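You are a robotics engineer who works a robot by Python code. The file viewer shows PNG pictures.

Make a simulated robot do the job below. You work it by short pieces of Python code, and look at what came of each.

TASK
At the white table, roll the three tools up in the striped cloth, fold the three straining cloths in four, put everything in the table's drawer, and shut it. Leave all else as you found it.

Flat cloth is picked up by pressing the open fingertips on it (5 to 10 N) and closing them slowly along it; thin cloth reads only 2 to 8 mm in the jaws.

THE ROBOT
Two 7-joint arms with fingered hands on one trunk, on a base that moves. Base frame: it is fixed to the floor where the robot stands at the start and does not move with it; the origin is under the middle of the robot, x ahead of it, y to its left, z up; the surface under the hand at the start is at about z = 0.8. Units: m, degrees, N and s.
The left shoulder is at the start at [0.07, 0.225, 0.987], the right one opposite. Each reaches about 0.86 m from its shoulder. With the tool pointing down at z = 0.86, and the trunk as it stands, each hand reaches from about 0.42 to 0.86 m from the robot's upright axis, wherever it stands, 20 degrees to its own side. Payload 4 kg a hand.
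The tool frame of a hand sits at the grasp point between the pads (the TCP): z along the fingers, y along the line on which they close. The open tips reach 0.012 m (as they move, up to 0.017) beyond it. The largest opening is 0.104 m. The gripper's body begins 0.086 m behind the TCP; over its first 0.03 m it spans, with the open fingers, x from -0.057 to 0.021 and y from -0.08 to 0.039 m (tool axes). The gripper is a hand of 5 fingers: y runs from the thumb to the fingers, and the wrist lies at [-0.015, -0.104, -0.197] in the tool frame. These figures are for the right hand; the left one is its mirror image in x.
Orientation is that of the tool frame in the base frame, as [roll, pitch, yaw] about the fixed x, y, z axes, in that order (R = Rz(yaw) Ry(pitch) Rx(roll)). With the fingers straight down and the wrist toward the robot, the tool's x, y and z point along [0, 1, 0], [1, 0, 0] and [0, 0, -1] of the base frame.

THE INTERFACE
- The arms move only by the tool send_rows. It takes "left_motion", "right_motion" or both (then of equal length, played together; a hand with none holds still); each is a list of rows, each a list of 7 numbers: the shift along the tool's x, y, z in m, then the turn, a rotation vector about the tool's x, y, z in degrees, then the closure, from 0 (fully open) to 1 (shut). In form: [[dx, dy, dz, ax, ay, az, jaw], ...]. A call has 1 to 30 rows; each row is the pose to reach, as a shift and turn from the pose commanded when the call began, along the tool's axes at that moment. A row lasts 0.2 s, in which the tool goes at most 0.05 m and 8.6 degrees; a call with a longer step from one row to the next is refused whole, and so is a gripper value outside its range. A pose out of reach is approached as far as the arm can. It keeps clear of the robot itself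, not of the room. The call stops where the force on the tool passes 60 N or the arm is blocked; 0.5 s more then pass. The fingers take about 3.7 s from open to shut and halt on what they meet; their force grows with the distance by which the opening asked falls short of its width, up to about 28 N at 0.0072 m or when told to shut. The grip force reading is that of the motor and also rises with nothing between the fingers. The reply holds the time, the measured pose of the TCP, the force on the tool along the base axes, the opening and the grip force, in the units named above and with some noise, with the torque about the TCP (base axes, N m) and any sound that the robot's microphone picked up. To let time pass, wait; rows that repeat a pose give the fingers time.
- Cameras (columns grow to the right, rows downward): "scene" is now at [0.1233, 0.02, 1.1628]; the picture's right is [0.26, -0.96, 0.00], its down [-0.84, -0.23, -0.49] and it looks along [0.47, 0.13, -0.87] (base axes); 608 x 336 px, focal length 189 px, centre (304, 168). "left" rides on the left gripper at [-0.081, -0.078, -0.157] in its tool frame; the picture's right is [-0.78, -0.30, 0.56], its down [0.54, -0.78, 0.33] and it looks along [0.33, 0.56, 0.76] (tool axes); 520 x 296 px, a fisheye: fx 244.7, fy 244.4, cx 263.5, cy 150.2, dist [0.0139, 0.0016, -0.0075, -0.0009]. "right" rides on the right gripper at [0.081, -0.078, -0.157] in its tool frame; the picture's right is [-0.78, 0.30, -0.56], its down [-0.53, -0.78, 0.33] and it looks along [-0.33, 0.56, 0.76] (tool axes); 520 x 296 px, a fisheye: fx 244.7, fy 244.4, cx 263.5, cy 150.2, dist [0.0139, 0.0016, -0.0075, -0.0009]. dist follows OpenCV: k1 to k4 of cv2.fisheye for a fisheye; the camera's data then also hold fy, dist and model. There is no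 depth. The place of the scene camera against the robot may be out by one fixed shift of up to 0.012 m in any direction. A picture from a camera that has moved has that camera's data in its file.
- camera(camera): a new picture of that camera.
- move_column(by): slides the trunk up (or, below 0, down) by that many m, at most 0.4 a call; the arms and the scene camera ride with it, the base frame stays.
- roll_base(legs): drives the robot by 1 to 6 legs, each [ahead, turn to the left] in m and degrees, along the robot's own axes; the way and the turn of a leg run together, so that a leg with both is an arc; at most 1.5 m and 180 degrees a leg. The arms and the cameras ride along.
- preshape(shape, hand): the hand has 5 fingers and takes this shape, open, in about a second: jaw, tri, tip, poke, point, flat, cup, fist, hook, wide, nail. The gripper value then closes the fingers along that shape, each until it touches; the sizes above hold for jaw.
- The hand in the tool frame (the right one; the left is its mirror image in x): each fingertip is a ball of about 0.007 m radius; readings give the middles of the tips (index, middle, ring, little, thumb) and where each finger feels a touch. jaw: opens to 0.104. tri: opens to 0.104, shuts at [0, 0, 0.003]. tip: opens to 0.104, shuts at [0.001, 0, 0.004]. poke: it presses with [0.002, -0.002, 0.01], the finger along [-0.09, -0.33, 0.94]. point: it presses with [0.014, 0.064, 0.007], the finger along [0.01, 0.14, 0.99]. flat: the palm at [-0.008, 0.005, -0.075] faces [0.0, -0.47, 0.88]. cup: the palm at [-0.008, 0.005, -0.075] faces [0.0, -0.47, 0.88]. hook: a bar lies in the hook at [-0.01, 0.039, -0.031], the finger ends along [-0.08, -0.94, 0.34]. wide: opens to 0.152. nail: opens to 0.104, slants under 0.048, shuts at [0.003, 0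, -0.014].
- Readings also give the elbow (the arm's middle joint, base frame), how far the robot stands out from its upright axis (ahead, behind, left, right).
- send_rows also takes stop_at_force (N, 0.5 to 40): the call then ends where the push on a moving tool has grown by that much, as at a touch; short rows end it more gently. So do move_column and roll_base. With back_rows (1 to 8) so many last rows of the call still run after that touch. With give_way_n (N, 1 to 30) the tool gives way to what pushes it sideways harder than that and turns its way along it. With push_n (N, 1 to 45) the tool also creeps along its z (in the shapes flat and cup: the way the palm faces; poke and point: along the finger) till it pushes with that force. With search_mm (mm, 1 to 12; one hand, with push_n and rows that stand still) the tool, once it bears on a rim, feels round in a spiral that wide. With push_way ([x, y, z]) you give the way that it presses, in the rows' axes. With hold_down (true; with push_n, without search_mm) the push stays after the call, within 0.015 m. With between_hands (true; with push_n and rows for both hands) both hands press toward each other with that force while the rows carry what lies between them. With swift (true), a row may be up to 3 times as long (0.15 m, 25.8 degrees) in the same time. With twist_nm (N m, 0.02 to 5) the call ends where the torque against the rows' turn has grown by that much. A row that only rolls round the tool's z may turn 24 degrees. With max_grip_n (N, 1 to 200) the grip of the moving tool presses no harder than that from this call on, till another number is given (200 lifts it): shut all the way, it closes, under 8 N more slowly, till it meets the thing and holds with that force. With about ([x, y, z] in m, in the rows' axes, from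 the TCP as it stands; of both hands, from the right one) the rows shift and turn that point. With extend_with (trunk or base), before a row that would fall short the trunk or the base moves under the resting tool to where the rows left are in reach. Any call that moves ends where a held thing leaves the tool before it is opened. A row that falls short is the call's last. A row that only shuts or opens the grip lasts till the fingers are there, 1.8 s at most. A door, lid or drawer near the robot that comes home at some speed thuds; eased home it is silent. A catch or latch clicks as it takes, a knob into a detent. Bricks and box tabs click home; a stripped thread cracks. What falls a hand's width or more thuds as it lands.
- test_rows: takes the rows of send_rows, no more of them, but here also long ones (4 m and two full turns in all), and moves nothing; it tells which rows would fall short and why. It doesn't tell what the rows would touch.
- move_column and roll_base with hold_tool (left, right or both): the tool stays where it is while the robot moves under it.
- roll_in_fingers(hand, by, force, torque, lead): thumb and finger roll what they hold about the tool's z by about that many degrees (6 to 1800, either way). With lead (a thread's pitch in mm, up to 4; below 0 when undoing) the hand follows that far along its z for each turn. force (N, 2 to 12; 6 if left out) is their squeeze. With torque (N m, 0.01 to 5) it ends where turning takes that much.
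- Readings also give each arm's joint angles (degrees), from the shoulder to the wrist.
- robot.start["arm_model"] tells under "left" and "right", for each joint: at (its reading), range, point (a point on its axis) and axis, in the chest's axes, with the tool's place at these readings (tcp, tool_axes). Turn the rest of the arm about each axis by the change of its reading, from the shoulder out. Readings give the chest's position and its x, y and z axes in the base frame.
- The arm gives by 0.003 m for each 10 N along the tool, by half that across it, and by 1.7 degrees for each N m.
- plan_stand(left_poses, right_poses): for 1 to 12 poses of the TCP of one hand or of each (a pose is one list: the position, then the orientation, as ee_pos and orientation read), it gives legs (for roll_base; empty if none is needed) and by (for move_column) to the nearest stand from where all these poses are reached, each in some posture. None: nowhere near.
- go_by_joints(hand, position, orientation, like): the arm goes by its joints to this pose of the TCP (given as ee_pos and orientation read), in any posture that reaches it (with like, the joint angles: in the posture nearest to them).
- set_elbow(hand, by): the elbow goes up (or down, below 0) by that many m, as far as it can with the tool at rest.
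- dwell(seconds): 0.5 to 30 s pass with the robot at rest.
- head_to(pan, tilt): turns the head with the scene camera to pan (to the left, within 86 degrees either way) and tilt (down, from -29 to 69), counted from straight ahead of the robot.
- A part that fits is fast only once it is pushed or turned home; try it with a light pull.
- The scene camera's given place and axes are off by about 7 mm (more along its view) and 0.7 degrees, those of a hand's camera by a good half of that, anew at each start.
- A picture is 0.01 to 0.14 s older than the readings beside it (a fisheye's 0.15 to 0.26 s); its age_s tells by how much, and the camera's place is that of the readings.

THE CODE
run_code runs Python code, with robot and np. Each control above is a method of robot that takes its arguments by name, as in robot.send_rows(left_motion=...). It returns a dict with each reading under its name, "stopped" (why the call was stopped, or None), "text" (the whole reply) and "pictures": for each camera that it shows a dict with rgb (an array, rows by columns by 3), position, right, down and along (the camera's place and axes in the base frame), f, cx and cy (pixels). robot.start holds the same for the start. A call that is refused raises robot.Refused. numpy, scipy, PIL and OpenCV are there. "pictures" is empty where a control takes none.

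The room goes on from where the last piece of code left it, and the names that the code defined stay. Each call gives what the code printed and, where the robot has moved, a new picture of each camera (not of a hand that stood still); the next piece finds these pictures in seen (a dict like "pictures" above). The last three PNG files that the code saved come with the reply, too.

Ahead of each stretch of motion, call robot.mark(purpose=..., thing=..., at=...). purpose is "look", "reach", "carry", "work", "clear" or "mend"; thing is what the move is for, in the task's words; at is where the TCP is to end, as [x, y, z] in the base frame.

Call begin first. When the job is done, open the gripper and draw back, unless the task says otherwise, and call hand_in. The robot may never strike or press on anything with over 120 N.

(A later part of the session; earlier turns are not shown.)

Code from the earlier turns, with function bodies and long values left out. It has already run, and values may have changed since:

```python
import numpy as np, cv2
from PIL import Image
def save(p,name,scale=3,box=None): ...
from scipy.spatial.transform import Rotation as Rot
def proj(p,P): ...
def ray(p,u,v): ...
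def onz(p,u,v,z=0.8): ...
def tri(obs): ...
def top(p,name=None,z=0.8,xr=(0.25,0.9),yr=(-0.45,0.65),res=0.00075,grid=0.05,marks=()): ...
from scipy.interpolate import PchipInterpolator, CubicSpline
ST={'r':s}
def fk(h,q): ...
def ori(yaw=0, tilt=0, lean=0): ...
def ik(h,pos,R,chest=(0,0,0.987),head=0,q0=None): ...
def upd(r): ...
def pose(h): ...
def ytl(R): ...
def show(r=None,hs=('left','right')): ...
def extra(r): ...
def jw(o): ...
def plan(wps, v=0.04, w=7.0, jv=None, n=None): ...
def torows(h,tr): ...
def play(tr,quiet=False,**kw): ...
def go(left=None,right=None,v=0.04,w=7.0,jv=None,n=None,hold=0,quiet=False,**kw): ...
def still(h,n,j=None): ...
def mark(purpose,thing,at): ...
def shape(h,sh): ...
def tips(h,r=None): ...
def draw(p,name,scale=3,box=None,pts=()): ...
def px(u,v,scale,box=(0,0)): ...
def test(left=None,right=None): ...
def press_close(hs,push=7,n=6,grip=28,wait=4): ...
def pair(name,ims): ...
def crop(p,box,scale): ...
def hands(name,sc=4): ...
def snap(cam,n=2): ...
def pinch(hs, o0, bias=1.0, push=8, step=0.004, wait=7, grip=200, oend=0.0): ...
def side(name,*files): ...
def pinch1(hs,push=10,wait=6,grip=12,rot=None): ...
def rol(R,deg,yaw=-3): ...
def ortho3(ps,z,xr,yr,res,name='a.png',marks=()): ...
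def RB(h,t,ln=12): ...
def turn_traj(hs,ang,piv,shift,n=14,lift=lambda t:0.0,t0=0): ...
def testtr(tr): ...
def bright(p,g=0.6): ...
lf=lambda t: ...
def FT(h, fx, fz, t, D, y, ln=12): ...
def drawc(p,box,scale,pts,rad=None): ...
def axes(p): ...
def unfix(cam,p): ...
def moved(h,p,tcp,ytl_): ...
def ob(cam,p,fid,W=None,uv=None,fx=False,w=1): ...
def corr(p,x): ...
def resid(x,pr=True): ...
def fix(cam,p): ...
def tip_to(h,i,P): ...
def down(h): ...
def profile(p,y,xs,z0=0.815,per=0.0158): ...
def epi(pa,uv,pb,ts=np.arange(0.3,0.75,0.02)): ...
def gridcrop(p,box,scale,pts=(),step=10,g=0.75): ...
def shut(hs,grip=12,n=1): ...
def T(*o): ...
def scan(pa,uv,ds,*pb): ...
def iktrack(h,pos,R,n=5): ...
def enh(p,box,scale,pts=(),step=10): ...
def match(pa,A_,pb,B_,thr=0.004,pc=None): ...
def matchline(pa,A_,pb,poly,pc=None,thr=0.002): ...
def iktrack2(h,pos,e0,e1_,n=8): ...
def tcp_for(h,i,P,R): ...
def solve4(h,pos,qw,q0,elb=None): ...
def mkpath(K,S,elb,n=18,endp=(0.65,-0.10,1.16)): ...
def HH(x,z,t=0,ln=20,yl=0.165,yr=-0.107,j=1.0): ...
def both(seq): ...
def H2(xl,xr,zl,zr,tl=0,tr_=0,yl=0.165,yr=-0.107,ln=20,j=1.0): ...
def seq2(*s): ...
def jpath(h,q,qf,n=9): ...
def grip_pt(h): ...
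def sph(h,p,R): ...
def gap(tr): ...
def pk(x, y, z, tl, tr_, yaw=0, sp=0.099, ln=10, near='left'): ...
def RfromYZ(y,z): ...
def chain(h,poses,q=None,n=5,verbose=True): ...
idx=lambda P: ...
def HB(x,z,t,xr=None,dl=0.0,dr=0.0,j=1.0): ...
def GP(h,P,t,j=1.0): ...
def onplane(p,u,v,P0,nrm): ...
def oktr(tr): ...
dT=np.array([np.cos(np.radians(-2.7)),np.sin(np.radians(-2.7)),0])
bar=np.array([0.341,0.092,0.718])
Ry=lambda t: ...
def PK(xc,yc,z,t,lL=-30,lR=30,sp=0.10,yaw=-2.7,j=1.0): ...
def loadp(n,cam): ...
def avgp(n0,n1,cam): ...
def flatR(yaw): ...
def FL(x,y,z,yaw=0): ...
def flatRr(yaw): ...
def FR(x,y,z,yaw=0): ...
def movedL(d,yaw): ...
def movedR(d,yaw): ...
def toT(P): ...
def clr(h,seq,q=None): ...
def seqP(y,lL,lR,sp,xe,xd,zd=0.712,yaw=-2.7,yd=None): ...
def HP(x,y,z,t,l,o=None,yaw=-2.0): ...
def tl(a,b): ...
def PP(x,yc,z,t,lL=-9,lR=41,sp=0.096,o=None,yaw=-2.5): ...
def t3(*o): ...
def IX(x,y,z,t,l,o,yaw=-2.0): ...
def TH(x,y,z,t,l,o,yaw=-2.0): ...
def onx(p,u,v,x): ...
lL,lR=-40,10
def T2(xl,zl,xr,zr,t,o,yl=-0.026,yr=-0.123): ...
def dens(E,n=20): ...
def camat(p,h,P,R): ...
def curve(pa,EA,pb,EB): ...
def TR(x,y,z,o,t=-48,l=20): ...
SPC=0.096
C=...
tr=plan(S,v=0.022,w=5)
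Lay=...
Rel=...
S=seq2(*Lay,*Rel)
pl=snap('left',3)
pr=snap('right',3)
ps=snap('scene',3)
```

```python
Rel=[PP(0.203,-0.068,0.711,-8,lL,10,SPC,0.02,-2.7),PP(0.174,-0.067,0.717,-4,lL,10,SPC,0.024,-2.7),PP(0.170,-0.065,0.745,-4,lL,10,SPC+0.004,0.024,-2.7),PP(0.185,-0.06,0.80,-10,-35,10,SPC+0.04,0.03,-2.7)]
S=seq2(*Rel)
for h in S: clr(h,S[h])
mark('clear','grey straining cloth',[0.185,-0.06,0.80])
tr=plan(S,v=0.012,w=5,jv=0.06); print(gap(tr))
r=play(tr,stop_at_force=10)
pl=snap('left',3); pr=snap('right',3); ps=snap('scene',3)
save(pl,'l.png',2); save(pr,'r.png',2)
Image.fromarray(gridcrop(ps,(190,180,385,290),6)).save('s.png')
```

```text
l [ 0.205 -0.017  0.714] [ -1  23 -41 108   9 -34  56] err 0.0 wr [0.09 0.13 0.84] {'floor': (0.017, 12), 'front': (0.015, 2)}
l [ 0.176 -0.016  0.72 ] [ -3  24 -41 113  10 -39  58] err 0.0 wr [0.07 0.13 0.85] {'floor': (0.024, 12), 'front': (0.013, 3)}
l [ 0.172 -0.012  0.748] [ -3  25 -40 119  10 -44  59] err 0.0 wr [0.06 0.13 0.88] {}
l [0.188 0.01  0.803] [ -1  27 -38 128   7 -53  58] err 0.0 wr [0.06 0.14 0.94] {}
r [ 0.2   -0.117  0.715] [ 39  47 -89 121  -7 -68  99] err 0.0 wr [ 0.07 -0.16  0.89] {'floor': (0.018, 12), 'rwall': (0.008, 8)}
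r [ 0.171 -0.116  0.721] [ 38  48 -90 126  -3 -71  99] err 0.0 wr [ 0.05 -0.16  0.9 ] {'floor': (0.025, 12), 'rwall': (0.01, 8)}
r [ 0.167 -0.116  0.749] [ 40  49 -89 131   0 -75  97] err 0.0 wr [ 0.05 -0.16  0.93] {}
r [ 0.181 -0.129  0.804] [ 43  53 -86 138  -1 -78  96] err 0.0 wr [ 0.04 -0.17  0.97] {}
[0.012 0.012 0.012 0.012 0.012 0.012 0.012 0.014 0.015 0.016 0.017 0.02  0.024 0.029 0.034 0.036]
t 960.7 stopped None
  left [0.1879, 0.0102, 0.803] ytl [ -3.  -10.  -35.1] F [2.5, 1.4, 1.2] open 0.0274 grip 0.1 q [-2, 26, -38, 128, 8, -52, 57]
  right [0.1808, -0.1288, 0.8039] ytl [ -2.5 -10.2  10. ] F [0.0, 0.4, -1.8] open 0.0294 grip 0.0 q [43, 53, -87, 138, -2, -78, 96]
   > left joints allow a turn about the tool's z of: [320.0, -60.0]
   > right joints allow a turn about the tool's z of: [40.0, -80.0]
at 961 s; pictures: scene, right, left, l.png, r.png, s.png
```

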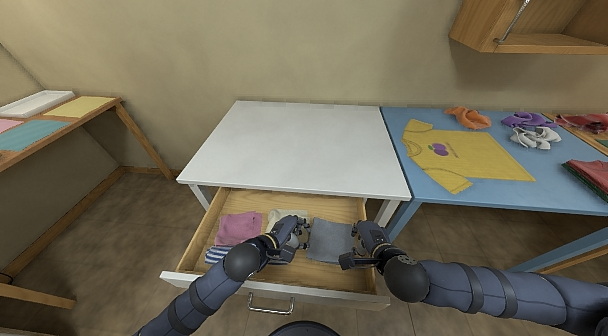

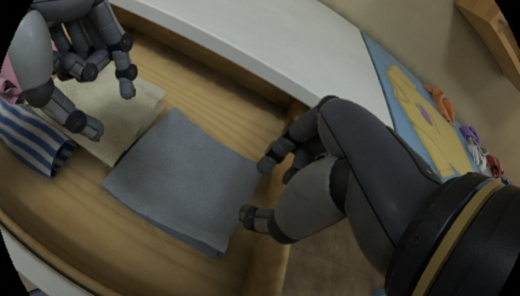

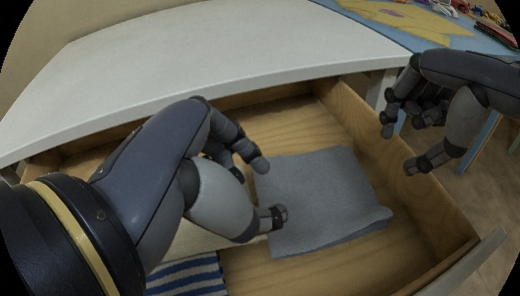

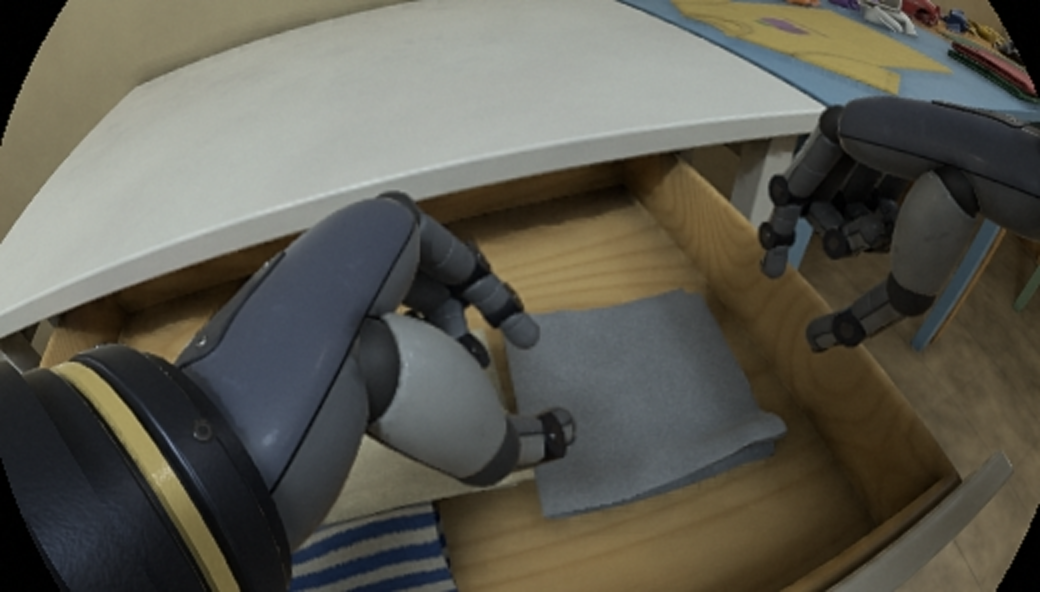

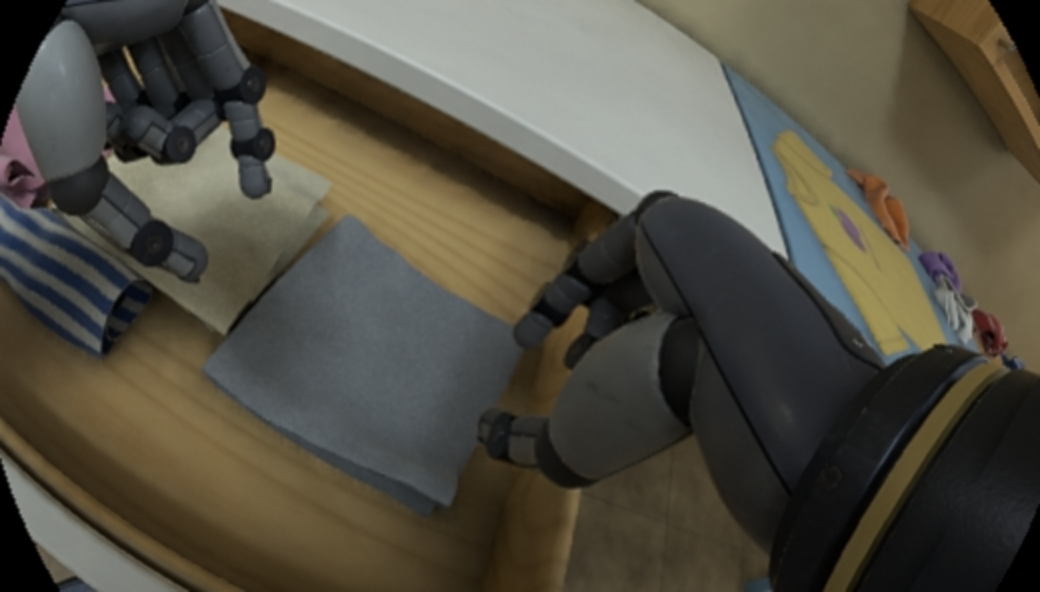

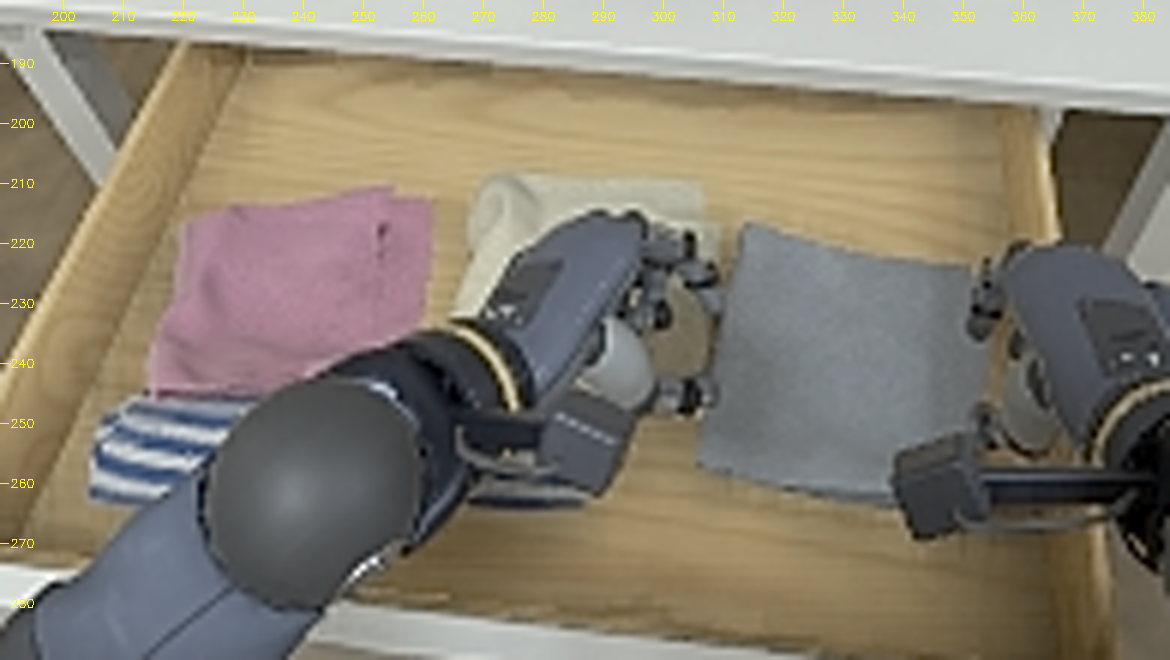

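```python
print(bar,dT,ST['r']['chest_position'] if 'chest_position' in ST['r'] else [k for k in ST['r'].keys()])
barO=np.array([0.341,0.092,0.718])-0.328*np.array(dT)
Rh=ori(-2.7,-57,0); G=barO-Rh.apply([0.010,0,-0.007]); print(barO,G)
way=[(np.array([0.15,0.16,0.862]),ori(-12,-52,0),0.6),(np.array([0.012,0.105,0.842]),Rh,0.6),(np.array([-0.012,0.098,0.80]),Rh,0.6),(G-Rh.apply([0,0,0.045]),Rh,0.69),(G,Rh,0.69),(G+0.15*np.array(dT),Rh,0.69),(G+0.328*np.array(dT),Rh,0.69)]
clr('left',way)
print(robot.test_rows(left_motion=torows('left',way))['text'])
```

```text
[0.341 0.092 0.718] [ 0.999 -0.047  0.   ] ['stopped', 'text', 't', 'left_ee_pos', 'left_orientation', 'left_wrist_force', 'left_torque', 'left_opening', 'left_grasp_force', 'left_shape', 'left_fingertips', 'left_joint angles', 'left_elbow', 'right_ee_pos', 'right_orientation', 'right_wrist_force', 'right_torque', 'right_opening', 'right_grasp_force', 'right_shape', 'right_fingertips', 'right_joint angles', 'right_elbow', "left joints allow a turn about the tool's z of", "right joints allow a turn about the tool's z of", 'trunk travel left (down, up)', 'robot x, y, heading', 'stands out', 'chest position', 'chest axes', 'head pan, tilt', 'pictures']
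[0.013 0.107 0.718] [0.019 0.097 0.714]
l [0.15  0.16  0.862] [-45  13  -7 138 -45  -4  49] err 0.0 wr [-0.06  0.22  0.9 ] {}
l [0.012 0.105 0.842] [-65  13 -29 129  29  41 -46] err 0.0 wr [-0.21  0.13  0.86] {}
l [-0.012  0.098  0.8  ] [-63  14 -30 119  27  49 -43] err 0.0 wr [-0.23  0.12  0.82] {}
l [-0.019  0.099  0.739] [-56  13 -30 105  27  55 -38] err 0.0 wr [-0.24  0.12  0.76] {}
l [0.019 0.097 0.714] [-50  11 -29 101  29  52 -37] err 0.0 wr [-0.2   0.12  0.73] {'front': (0.008, 11)}
l [0.169 0.09  0.714] [-32   4 -23  99  34  34 -40] err 0.0 wr [-0.05  0.12  0.73] {'floor': (-0.0, 7), 'front': (-0.042, 4)}
l [0.346 0.082 0.714] [ -5  -3 -17  80  38  23 -41] err 0.0 wr [0.13 0.11 0.73] {'top': (0.023, 6), 'floor': (-0.001, 2), 'front': (-0.048, 14)}
every row is in reach
left fingertips at the last pose, as now bent (base frame): [[0.361, 0.082, 0.73], [0.306, 0.093, 0.737], [0.298, 0.109, 0.738], [0.293, 0.122, 0.741], [0.337, 0.083, 0.693]]
at 961 s; pictures: scene
```

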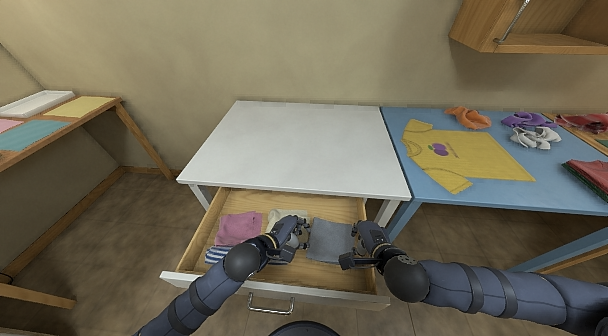

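```python
ps=snap('scene',6); pr=snap('right',5)
def enh(im):
    g=cv2.cvtColor(im,cv2.COLOR_RGB2GRAY).astype(float); return g
a=gridcrop(ps,(210,203,272,252),16); Image.fromarray(a).save('s.png')
b=gridcrop(pr,(0,40,70,130),10); Image.fromarray(b).save('r.png')
import os; print(sorted(os.listdir('.'))[-30:])
```

```text
['.link', '.mark', '.new', '.shown', 'a.png', 'b.png', 'c.png', 'l.png', 'now.json', 'pics', 'printed.txt', 'r.png', 's.png']
at 961 s; pictures: s.png, r.png
```

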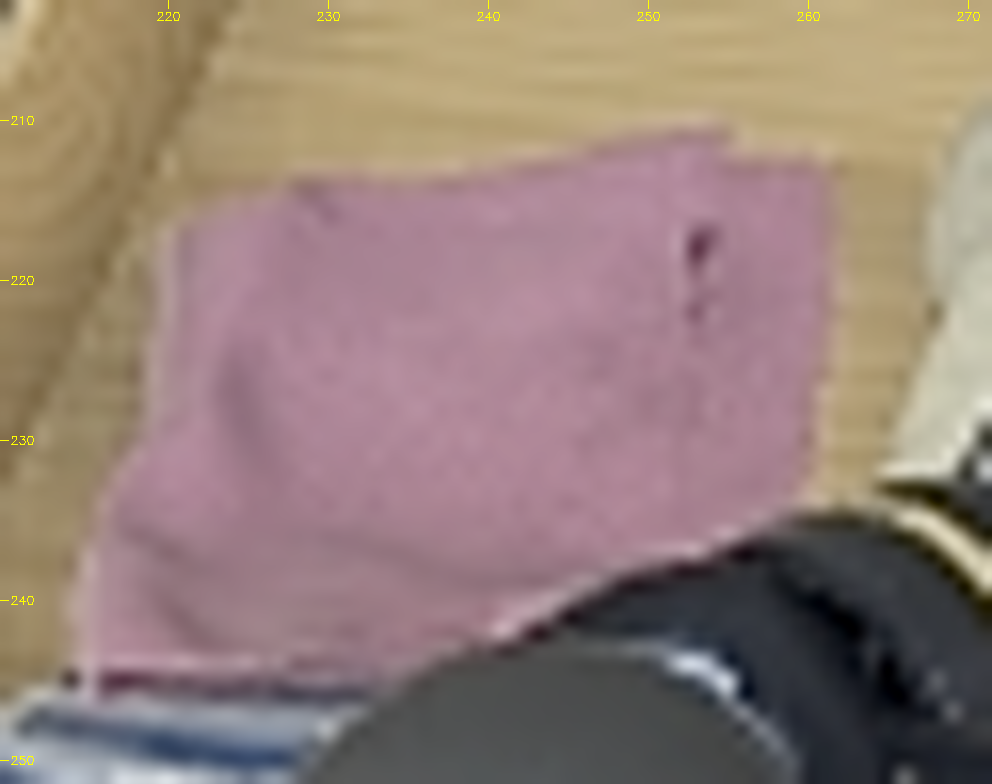

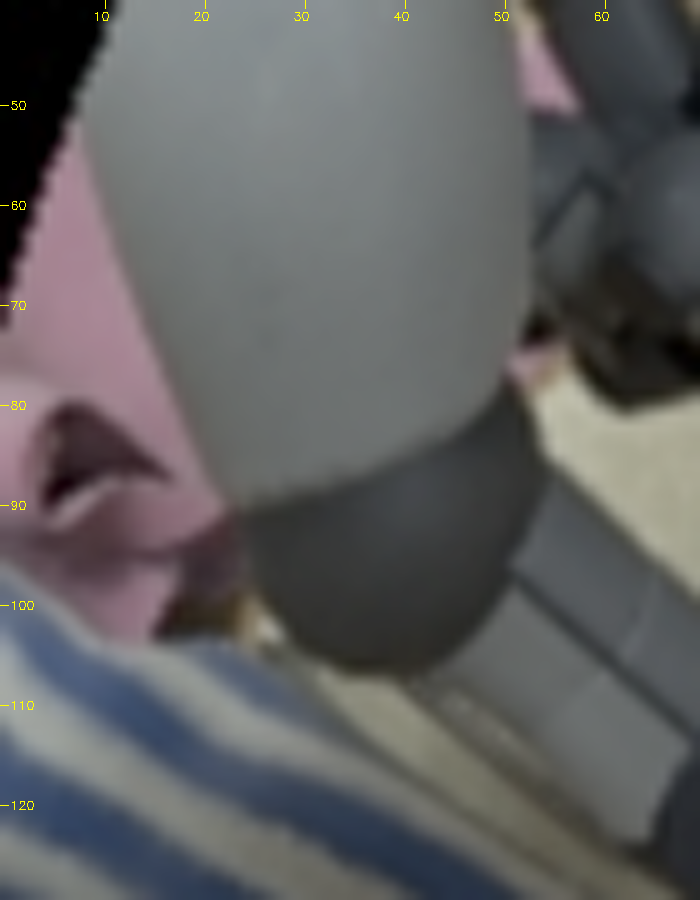

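```python
mark('reach','drawer handle',G)
S=dict(left=[(np.array([0.175,0.06,0.845]),ori(-8,-28,-20),0.6),(np.array([0.13,0.13,0.865]),ori(-8,-52,0),0.5),(np.array([0.012,0.105,0.845]),Rh,0.45)],
       right=[(np.array([0.19,-0.135,0.835]),ori(0,-11,8),0.6),(np.array([0.21,-0.14,0.86]),ori(0,-12,8),0.4),(np.array([0.225,-0.14,0.875]),ori(0,-12,8),0.3)])
for h in S: clr(h,S[h])
tr=plan(S,v=0.03,w=6); print(gap(tr),oktr(tr))
```

```text
l [0.175 0.06  0.845] [-11  32 -36 139 -12 -48  52] err 0.0 wr [0.01 0.17 0.96] {}
l [0.13  0.13  0.865] [-43  24 -25 139 -87 -26  86] err 0.0 wr [-0.09  0.18  0.9 ] {}
l [0.012 0.105 0.845] [ -52   30  -46  129 -127  -56  111] err 0.0 wr [-0.21  0.13  0.86] {}
r [ 0.19  -0.135  0.835] [ 48  55 -85 140   4 -79  91] err 0.0 wr [ 0.05 -0.18  1.  ] {}
r [ 0.21 -0.14  0.86] [ 52  56 -82 140  10 -79  89] err 0.0 wr [ 0.07 -0.18  1.03] {}
r [ 0.225 -0.14   0.875] [ 55  55 -80 139  14 -78  88] err 0.0 wr [ 0.08 -0.18  1.04] {}
[0.038 0.041 0.048 0.057 0.07  0.084 0.101 0.12  0.139 0.156 0.17  0.174 0.176 0.18  0.186 0.189] True
at 961 s; pictures: scene
```

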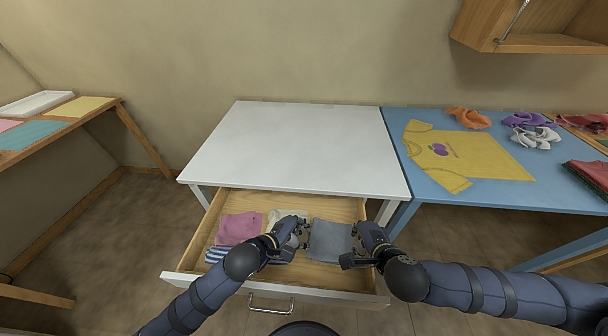

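```python
r=play(tr)
pl=snap('left',3); pr=snap('right',4); ps=snap('scene',4)
save(pl,'l.png',2); save(pr,'r.png',2)
Image.fromarray(gridcrop(ps,(190,180,385,290),6)).save('s.png')
```

```text
t 964.5 stopped None
  left [0.0121, 0.104, 0.8461] ytl [ -2.9 -56.9   0.4] F [4.3, -1.3, 1.2] open 0.0571 grip 0.0 q [-54, 28, -43, 129, -129, -53, 113]
  right [0.2255, -0.1399, 0.8742] ytl [  0.  -12.    8.1] F [-1.2, -0.5, -0.2] open 0.0723 grip 0.0 q [54, 55, -79, 139, 14, -78, 87]
   > left joints allow a turn about the tool's z of: [60.0, -40.0]
   > right joints allow a turn about the tool's z of: [40.0, -60.0]
at 965 s; pictures: scene, right, left, l.png, r.png, s.png
```

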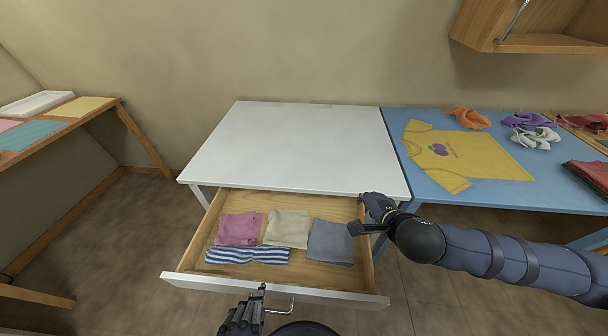

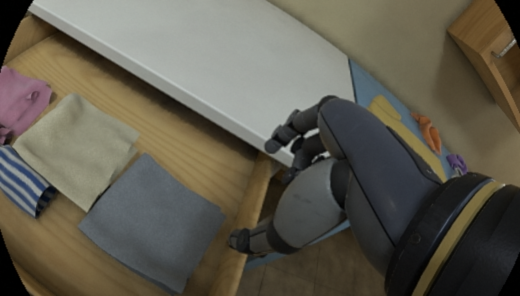

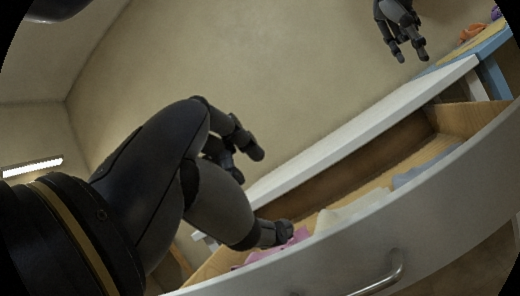

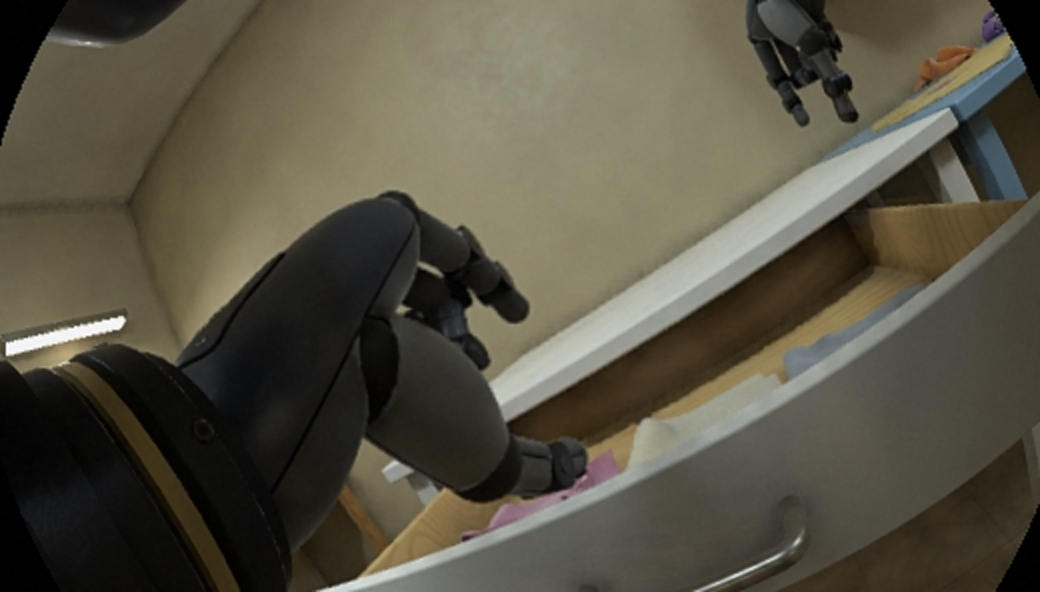

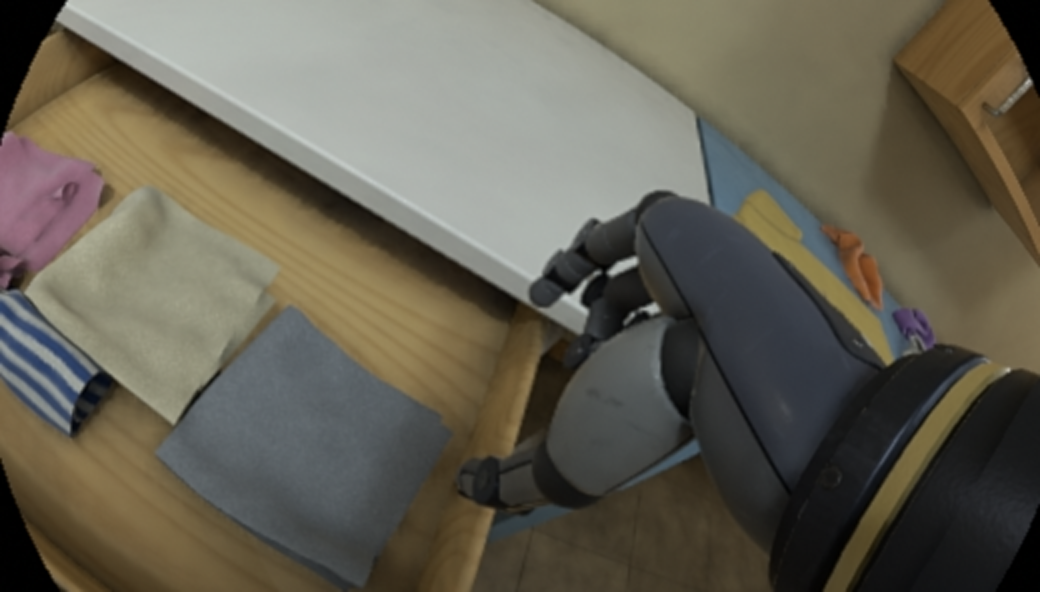

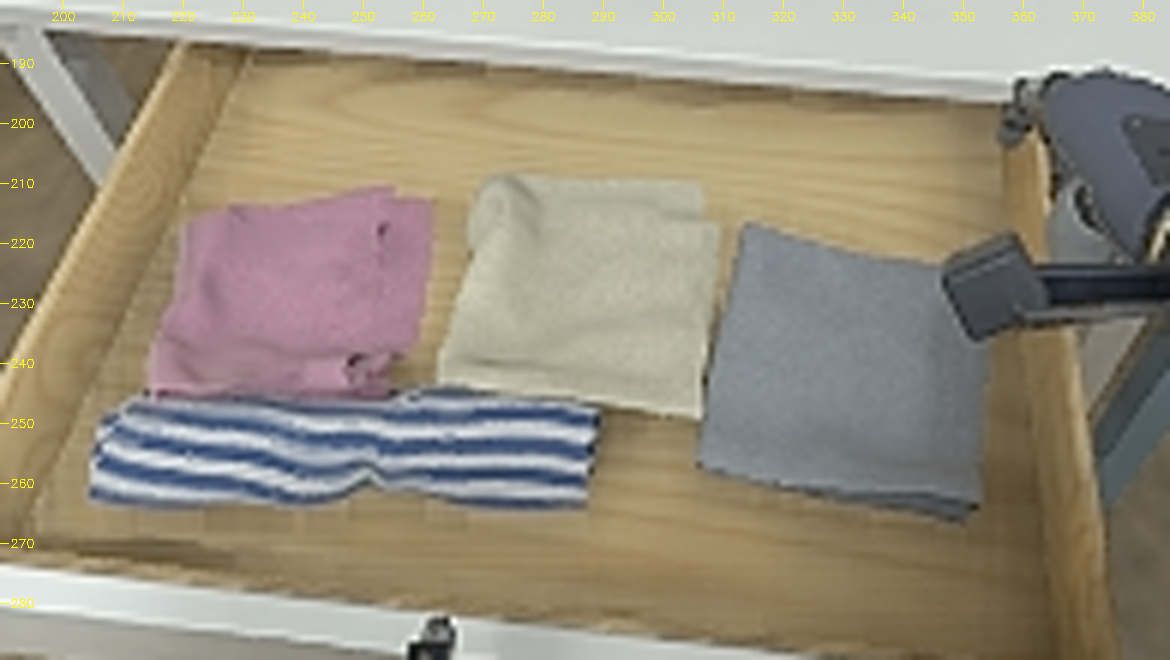

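```python
ps=snap('scene',8); pr=snap('right',6)
ortho3([ps],0.695,(0.10,0.40),(-0.20,0.40),0.0005,'a.png')
Image.fromarray(gridcrop(pr,(0,55,75,160),9)).save('r.png')
Image.fromarray(gridcrop(ps,(208,203,272,268),14)).save('s.png')
```

```text
at 965 s; pictures: a.png, r.png, s.png
```

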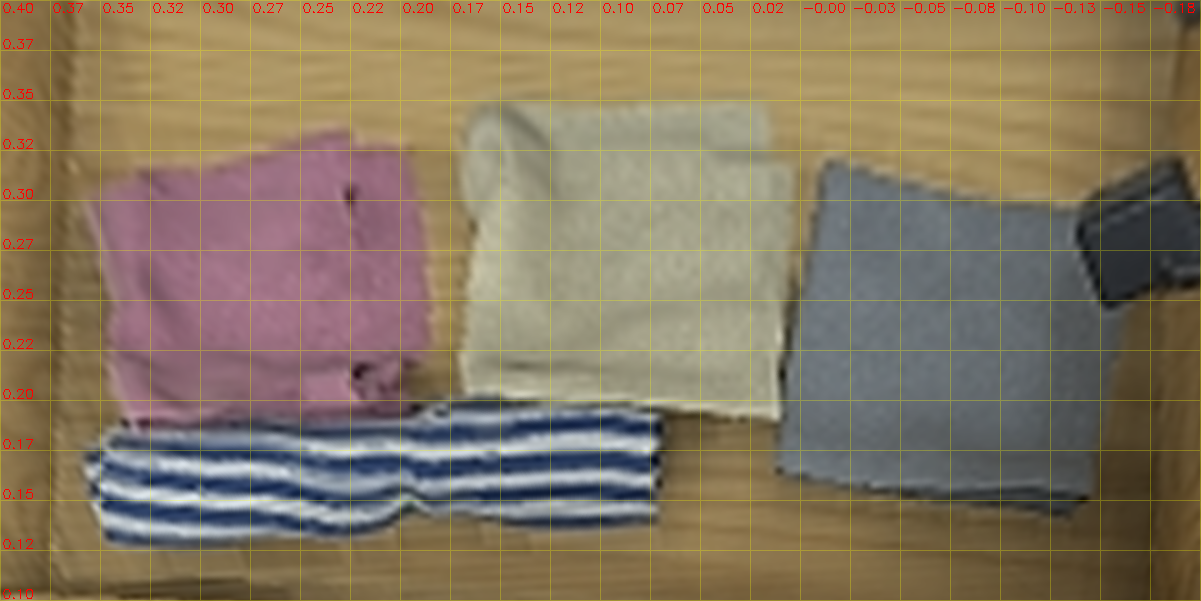

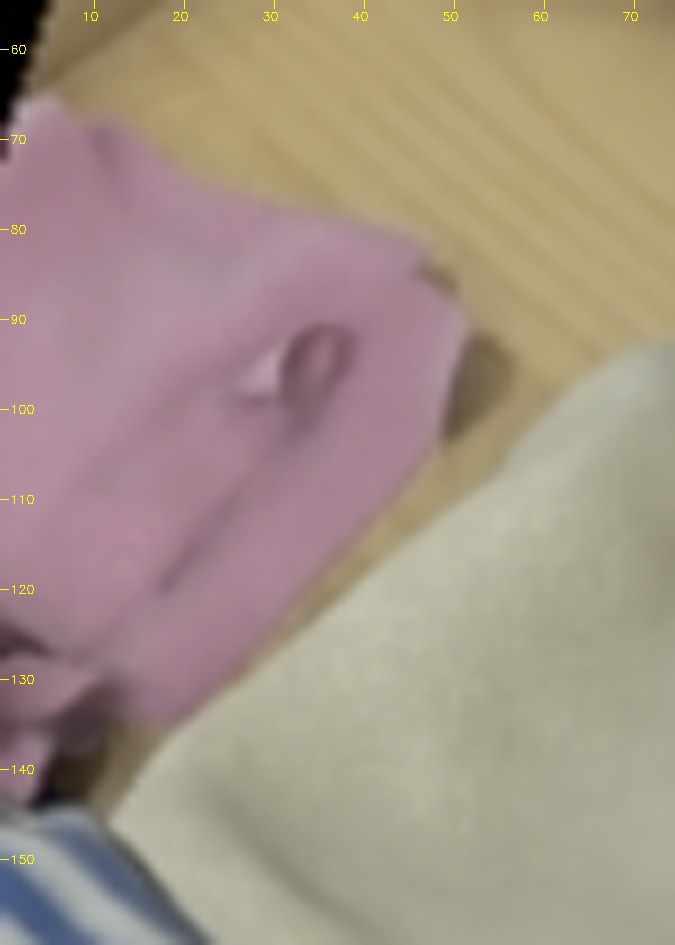

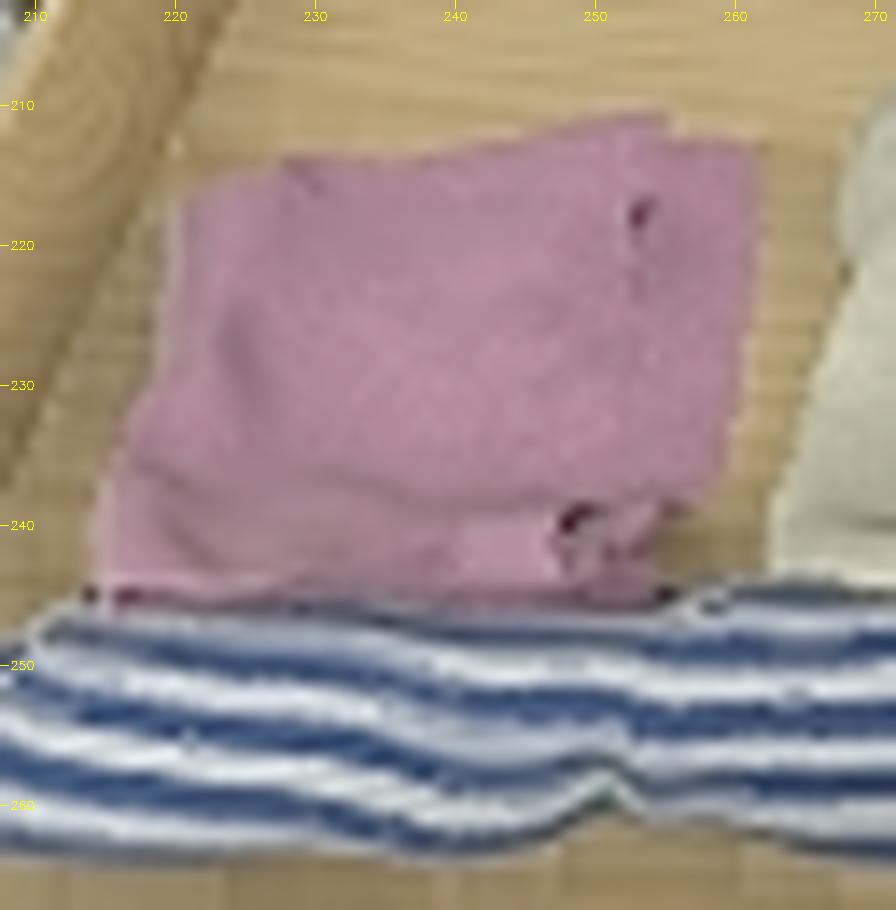

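```python
plA=camat(pl,'left',np.array([0.1896,0.2977,0.7264]),ori(-2.1,-10.1,-10.2))
prA=camat(pr,'right',np.array([0.248,0.005,0.885]),ori(-2.6,-26,18))
print(ytl(ori(-2.1,-10.1,-10.2)))
print('apex',t3((plA,313,100),(prA,81,192)),t3((plA,313,100),(prA,75,197)),t3((plA,313,100),(prA,81,199)))
print('a',t3((plA,306,96),(prA,81,192)),t3((plA,306,96),(prA,75,197)),t3((plA,306,96),(prA,85,189)))
print('b',t3((plA,309,110),(prA,81,199)),t3((plA,309,110),(prA,75,197)))
print('loop',t3((ps,253,217.7),(pr,35,95)),t3((prA,85,194),(pr,35,95)),t3((prA,85,194),(pr,35,95),(ps,253,217.7)))
print('tri',t3((prA,81,192),(pr,30.5,93.5)),t3((prA,75,197),(pr,26.5,98)),t3((prA,81,199),(pr,30.5,99)))
print('corner2',t3((ps,261.5,212.7),(pr,52,89.5)),t3((ps,255,210.5),(pr,47,81.5)))
print(sorted(os.listdir('pics'))[-12:], len(os.listdir('pics')))
```

```text
[ -2.1 -10.1 -10.2]
apex (array([0.29 , 0.226, 0.7  ]), array([0.004, 0.004])) (array([0.276, 0.226, 0.708]), array([0.001, 0.001])) (array([0.286, 0.224, 0.697]), array([0.001, 0.001]))
a (array([0.294, 0.228, 0.702]), array([0., 0.])) (array([0.279, 0.228, 0.71 ]), array([0.004, 0.004])) (array([0.304, 0.228, 0.696]), array([0.002, 0.002]))
b (array([0.295, 0.233, 0.68 ]), array([0.001, 0.001])) (array([0.283, 0.235, 0.693]), array([0.002, 0.002]))
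loop (array([0.301, 0.227, 0.692]), array([0.002, 0.002])) (array([0.299, 0.226, 0.692]), array([0.001, 0.001])) (array([0.301, 0.227, 0.692]), array([0.001, 0.002, 0.003]))
tri (array([0.291, 0.227, 0.703]), array([0.001, 0.001])) (array([0.286, 0.238, 0.689]), array([0.001, 0.001])) (array([0.287, 0.225, 0.693]), array([0.001, 0.001]))
corner2 (array([0.318, 0.193, 0.709]), array([0., 0.])) (array([0.33 , 0.223, 0.702]), array([0.001, 0.001]))
['995_scene.json', '995_scene.png', '996_left.json', '996_left.png', '996_right.json', '996_right.png', '996_scene.json', '996_scene.png', '998_left.json', '998_left.png', '999_left.json', '999_left.png'] 6872
at 965 s; pictures: none, as the robot has not moved
```

```python
def JT(x,y,z,o,yaw,t,l=0):
    R=ori(yaw,t,l); return (np.array([x,y,z])-R.apply([0,-o/2-0.008,0.003]),R,jw(o))
for yw in (-85,-70):
    way=[(np.array([0.13,0.15,0.87]),ori(-15,-45,0),0.5),(np.array([0.24,0.27,0.82]),ori(yw*0.7,-15,0),0.7),JT(0.255,0.305,0.72,0.028,yw,-4),JT(0.255,0.305,0.695,0.028,yw,-4),JT(0.255,0.305,0.695,0.104,yw,-2),JT(0.28,0.305,0.695,0.104,yw,-2)]
    clr('left',way); print(robot.test_rows(left_motion=torows('left',way))['text'])
```

```text
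l [0.13 0.15 0.87] [-35  48 -30 143 -68 -37  85] err 3.9 wr [-0.07  0.22  0.93] {}
l [0.24 0.27 0.82] [ 15  71 -34 107 -73  40 126] err 0.0 wr [0.18 0.41 0.98] {}
l [0.257 0.283 0.725] [ 30  53 -44  82 -79  67 101] err 0.0 wr [0.26 0.4  0.91] {'floor': (0.028, 12), 'lwall': (0.026, 7)}
l [0.257 0.283 0.7  ] [ 29  51 -45  79 -80  66  97] err 0.0 wr [0.26 0.4  0.89] {'floor': (0.003, 12), 'lwall': (0.019, 7)}
l [0.26  0.245 0.7  ] [ 31  48 -48  82 -86  64 105] err 0.0 wr [0.27 0.36 0.89] {'floor': (0.003, 12)}
l [0.285 0.245 0.7  ] [ 35  45 -48  76 -86  66 103] err 0.0 wr [0.29 0.36 0.89] {'floor': (0.003, 12)}
left hand would fall short: row 2 (row 2: the arm can't take that pose from this posture; short by 0.056 m and 17.0 degrees; another posture of the arm reaches the last pose; with extend_with the robot looks for a place from which the rows are in reach)
left fingertips at the last pose, as now bent (base frame): [[0.289, 0.211, 0.697], [0.294, 0.252, 0.746], [0.31, 0.257, 0.754], [0.321, 0.259, 0.76], [0.282, 0.282, 0.695]]
l [0.13 0.15 0.87] [-35  48 -30 143 -68 -37  85] err 3.9 wr [-0.07  0.22  0.93] {}
l [0.24 0.27 0.82] [ 20  77 -44 113  97 -26 -36] err 0.0 wr [0.15 0.39 0.98] {}
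l [0.262 0.285 0.725] [ 29  58 -49  88 100 -52 -65] err 0.0 wr [0.24 0.4  0.91] {'floor': (0.028, 12), 'lwall': (0.028, 7)}
l [0.262 0.285 0.7  ] [ 28  56 -49  85 100 -51 -69] err 0.0 wr [0.24 0.4  0.89] {'floor': (0.003, 12), 'lwall': (0.022, 7)}
l [0.275 0.249 0.7  ] [ 32  52 -53  86  93 -51 -60] err 0.0 wr [0.25 0.36 0.89] {'floor': (0.003, 12)}
l [0.3   0.249 0.7  ] [ 35  48 -53  80  93 -53 -62] err 0.0 wr [0.28 0.36 0.89] {'top': (0.019, 8), 'floor': (0.003, 12)}
every row is in reach
left fingertips at the last pose, as now bent (base frame): [[0.313, 0.216, 0.697], [0.307, 0.258, 0.747], [0.321, 0.266, 0.754], [0.332, 0.271, 0.76], [0.289, 0.283, 0.695]]
at 965 s; pictures: scene
```

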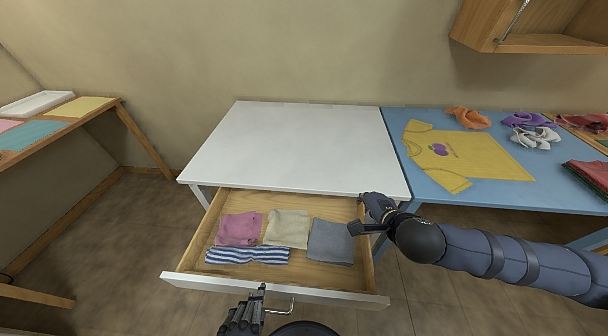

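```python
def JF(x,y,z,o,yaw,t,l=0):
    R=ori(yaw,t,l); return (np.array([x,y,z])-R.apply([0,o/2+0.007,0.004]),R,jw(o))
for yw in (90,100):
    way=[(np.array([0.26,0.05,0.87]),ori(yw*0.45,-8,4),0.5),(np.array([0.265,0.24,0.80]),ori(yw*0.9,0,0),0.7),JF(0.26,0.305,0.72,0.028,yw,3),JF(0.26,0.305,0.695,0.028,yw,3),JF(0.26,0.305,0.695,0.104,yw,1),JF(0.285,0.305,0.695,0.104,yw,1)]
    clr('right',way); print(robot.test_rows(right_motion=torows('right',way))['text'])
```

```text
r [0.26 0.05 0.87] [ 67  28 -85 114  38 -59  53] err 0.0 wr [ 0.18 -0.06  1.05] {}
r [0.265 0.24  0.8  ] [ 68  -9 -88  62  76 -48 -12] err 0.0 wr [0.26 0.13 1.  ] {}
r [0.26  0.284 0.725] [ 61 -22 -90  38  85 -44 -37] err 8.8 wr [0.26 0.17 0.93] {'floor': (0.028, 11)}
r [0.26  0.284 0.7  ] [ 58 -22 -90  36  84 -41 -40] err 12.6 wr [0.26 0.17 0.9 ] {'floor': (0.003, 11)}
r [0.26  0.246 0.7  ] [ 59 -19 -90  37  88 -44 -44] err 0.0 wr [0.27 0.15 0.9 ] {'floor': (0.003, 11)}
r [0.285 0.246 0.7  ] [ 60 -22 -90  28  96 -44 -52] err 2.7 wr [0.3  0.14 0.9 ] {'floor': (0.003, 11)}
right hand would fall short: row 3, 4, 5, 6 (row 3: the arm would meet the robot's body; short by 0.034 m and 4.0 degrees; the last pose is in reach with the trunk moved by -0.15 m; with extend_with the robot looks for a place from which the rows are in reach)
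right fingertips at the last pose, as now bent (base frame): [[0.286, 0.289, 0.696], [0.295, 0.244, 0.748], [0.311, 0.24, 0.757], [0.322, 0.239, 0.763], [0.286, 0.202, 0.698]]
r [0.26 0.05 0.87] [ 69  29 -86 113  42 -55  48] err 0.0 wr [ 0.19 -0.06  1.05] {}
r [0.265 0.24  0.8  ] [ 67 -11 -86  57  84 -51 -29] err 0.0 wr [0.28 0.14 1.  ] {}
r [0.264 0.285 0.725] [ 61 -22 -90  36  92 -46 -52] err 14.9 wr [0.27 0.17 0.93] {'floor': (0.028, 11)}
r [0.264 0.285 0.7  ] [ 59 -22 -90  34  91 -43 -54] err 18.8 wr [0.27 0.16 0.9 ] {'floor': (0.003, 11)}
r [0.27  0.247 0.7  ] [ 60 -22 -90  28 100 -48 -63] err 5.0 wr [0.29 0.14 0.9 ] {'floor': (0.003, 11)}
r [0.295 0.247 0.7  ] [ 61 -22 -90  26 102 -46 -67] err 12.2 wr [0.31 0.13 0.9 ] {'top': (0.021, 4), 'floor': (0.003, 11)}
right hand would fall short: row 3, 4, 5, 6 (row 3: the arm would meet the robot's body; short by 0.048 m and 5.0 degrees; the last pose is in reach with the trunk moved by -0.15 m; with extend_with the robot looks for a place from which the rows are in reach)
right fingertips at the last pose, as now bent (base frame): [[0.289, 0.289, 0.696], [0.305, 0.246, 0.748], [0.322, 0.245, 0.757], [0.333, 0.246, 0.763], [0.304, 0.204, 0.698]]
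at 965 s; pictures: scene
```

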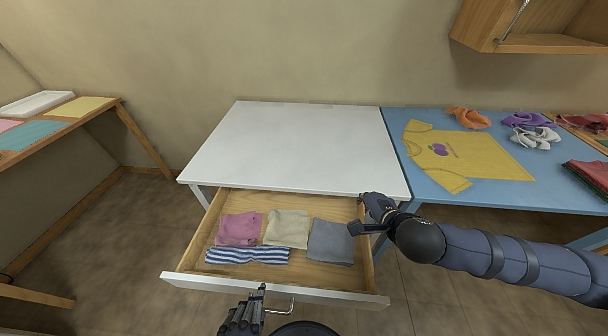

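```python
ch=np.array(ST['r']['chest position'],float); print(ch)
qs=np.array(ST['r']['left_joint angles'],float)
YS=-80
def jpath(qlist,n):
    qlist=np.array(qlist,float); T=np.linspace(0,1,len(qlist)); Q=PchipInterpolator(T,qlist)(np.linspace(0,1,n+1)[1:])
    out=[]
    for q in Q:
        p,Rm,pts=fk('left',q); out.append((p+ch,Rot.from_matrix(Rm)))
    return out
E=JT(0.255,0.305,0.80,0.028,YS,-4)
qe,e1,e2,_=ik('left',E[0],E[1],chest=ch,q0=[30,53,-44,82,-79,67,101]); print(qe.round(),e1)
for P,R in jpath([qs,qe],8): print(P.round(3),ytl(R).round())
cands={}
cands['j']=[(P,R,0.6) for P,R in jpath([qs,qe],6)][:-1]+[E]
cands['a']=[(np.array([0.14,0.15,0.865]),ori(-10,-50,0),0.5),(np.array([0.25,0.25,0.85]),ori(-35,-25,0),0.6),E]
cands['b']=[(np.array([0.14,0.15,0.865]),ori(-25,-55,0),0.5),(np.array([0.25,0.22,0.85]),ori(-60,-35,0),0.6),E]
for k,w in cands.items():
    tr=plan(dict(left=w+[JT(0.255,0.305,0.72,0.028,YS,-4)]),v=0.035,w=6.5); print(k,len(tr['left']),oktr(tr))
    q=qs.copy(); L=[]
    for P,R,j in tr['left']:
        q,e1,e2,pts=ik('left',P,R,chest=ch,q0=q); L.append(q.round().astype(int))
    print(np.array(L)[::2])
```

```text
[-0.219 -0.     1.157]
[ 33.  60. -41.  93. -78.  67. 114.] 0.0005476961180550817
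[0.04  0.066 0.797] [-23. -53.   6.]
[0.066 0.047 0.751] [-41. -47.  10.]
[0.097 0.052 0.712] [-55. -39.  13.]
[0.132 0.077 0.686] [-64. -31.  13.]
[0.171 0.119 0.681] [-71. -22.  11.]
[0.208 0.171 0.699] [-75. -14.   8.]
[0.24  0.228 0.741] [-78.  -8.   4.]
[0.259 0.284 0.805] [-80.  -4.  -0.]
j 24 True
[[ -53   28  -43  129 -129  -52  113]
 [ -47   29  -42  126 -126  -42  113]
 [ -40   32  -41  123 -122  -31  115]
 [ -32   35  -40  119 -119  -18  116]
 [ -24   37  -39  116 -116   -6  118]
 [ -10   45  -45  111 -111    3  121]
 [   2   50  -46  108  -98   18  117]
 [  11   52  -45  102  -90   33  113]
 [  20   56  -44   99  -85   47  114]
 [  28   59  -41   96  -79   60  113]
 [  33   59  -41   93  -79   67  113]
 [  29   55  -43   86  -80   63  106]]
a 23 True
[[ -53   28  -42  130 -127  -51  112]
 [ -50   27  -32  137 -111  -36  104]
 [ -41   31  -24  140  -80  -29   85]
 [ -26   53  -23  140  -45  -33   77]
 [ -11   71  -26  132  -22  -24   77]
 [  22   81  -53  123   15  -11   53]
 [  42   81  -70  116   95  -13  -29]
 [  42   77  -64  109  113  -28  -52]
 [  45   73  -64  102  115  -43  -61]
 [  49   67  -65   95  113  -55  -68]
 [  46   63  -67   89  112  -55  -74]
 [  43   60  -67   84  112  -53  -78]]
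left hand would fall short: row 11, 12, 13, 14, 15, 16, 17, 18, 19, 20, 21, 22 (row 11: joint 7 at its end (1 is at the shoulder); short by 0.014 m and 5.0 degrees; another posture of the arm reaches the last pose; with extend_with the robot looks for a place from which the rows are in reach)
left fingertips at the last pose, as now bent (base frame): [[0.265, 0.25, 0.722], [0.267, 0.293, 0.771], [0.282, 0.299, 0.778], [0.293, 0.303, 0.784], [0.253, 0.319, 0.719]]
b 22 False
[[ -53   29  -42  130 -127  -51  113]
 [ -48   36  -32  136 -114  -36  113]
 [ -39   46  -22  136 -102  -25  120]
 [ -30   57  -17  132  -96  -14  130]
 [  -3   74  -38  123 -116  -13  167]
 [  99   71 -146  117 -105  -28  171]
 [ 103   71 -146  116 -107  -17  171]
 [ 107   70 -146  116 -109   -4  171]
 [  83   70 -110   96  -40   41   96]
 [  84   65 -113   92  -47   44   99]
 [  75   61 -112   85  -42   40   90]]
at 965 s; pictures: scene
```

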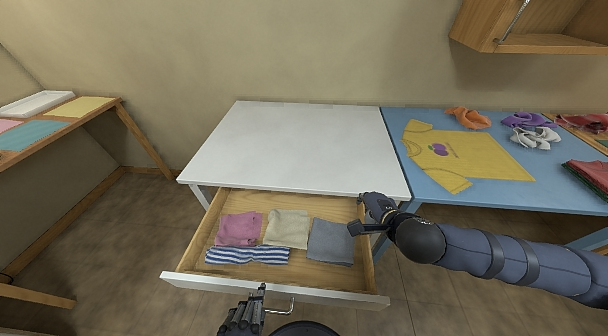

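```python
cands={}
cands['a2']=[(np.array([0.14,0.13,0.865]),ori(-4,-46,0),0.3),(np.array([0.265,0.20,0.855]),ori(-22,-12,0),0.5),E]
cands['a3']=[(np.array([0.14,0.12,0.865]),ori(-4,-44,-3),0.3),(np.array([0.27,0.19,0.85]),ori(-25,-8,-8),0.5),E]
cands['a4']=[(np.array([0.14,0.12,0.865]),ori(-4,-44,3),0.3),(np.array([0.27,0.19,0.85]),ori(-25,-8,8),0.5),E]
for k,w in cands.items():
    tr=plan(dict(left=w+[JT(0.255,0.305,0.72,0.028,YS,-4)]),v=0.035,w=6.5); print(k,len(tr['left']),oktr(tr))
    q=qs.copy(); L=[]
    for P,R,j in tr['left']:
        q,e1,e2,pts=ik('left',P,R,chest=ch,q0=q); L.append(np.r_[q.round(),round(e1)].astype(int))
    print(np.array(L)[::2])
```

```text
a2 25 True
[[ -54   27  -42  130 -127  -51  112    0]
 [ -51   21  -33  137 -108  -34   97    0]
 [ -38   23  -30  141  -70  -36   67    0]
 [ -18   37  -30  143  -31  -51   51    0]
 [   0   47  -29  138    1  -56   44    0]
 [  14   53  -31  130   26  -58   34    0]
 [  18   60  -32  124   45  -51   20    0]
 [  21   65  -34  118   66  -46   -4    0]
 [  22   65  -33  111   84  -49  -29    0]
 [  24   63  -33  103   95  -58  -48    0]
 [  28   59  -35   95   99  -68  -63    0]
 [  27   55  -37   89   97  -68  -70    0]
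 [  26   52  -38   84   96  -66  -75    0]]
a3 25 True
[[ -54   27  -42  130 -127  -51  112    0]
 [ -50   21  -33  138 -105  -32   95    0]
 [ -34   26  -32  142  -62  -39   65    0]
 [ -13   40  -33  143  -26  -52   54    0]
 [   4   50  -33  137    6  -54   48    0]
 [  18   55  -35  127   34  -52   36    0]
 [  25   59  -37  119   55  -52   19    0]
 [  26   62  -38  114   73  -48   -5    0]
 [  26   63  -36  108   88  -52  -29    0]
 [  27   62  -35  101   97  -59  -48    0]
 [  30   59  -36   95  100  -68  -63    0]
 [  28   56  -38   89   98  -67  -70    0]
 [  26   53  -40   84   97  -65  -75    0]]
a4 25 True
[[ -54   27  -42  130 -127  -51  111    0]
 [ -51   18  -33  137 -107  -33   92    0]
 [ -37   18  -33  141  -67  -39   58    0]
 [ -17   28  -31  143  -32  -56   39    0]
 [   0   35  -28  138   -3  -66   31    0]
 [  12   40  -27  130   18  -71   23    0]
 [  16   46  -26  125   36  -68   12    0]
 [  16   53  -23  120   54  -61   -5    0]
 [  16   56  -22  113   73  -60  -27    0]
 [  18   56  -22  104   86  -66  -46    0]
 [  23   53  -24   95   92  -75  -62    0]
 [  22   50  -26   89   91  -74  -69    0]
 [  21   47  -27   84   90  -72  -74    0]]
at 965 s; pictures: scene
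```

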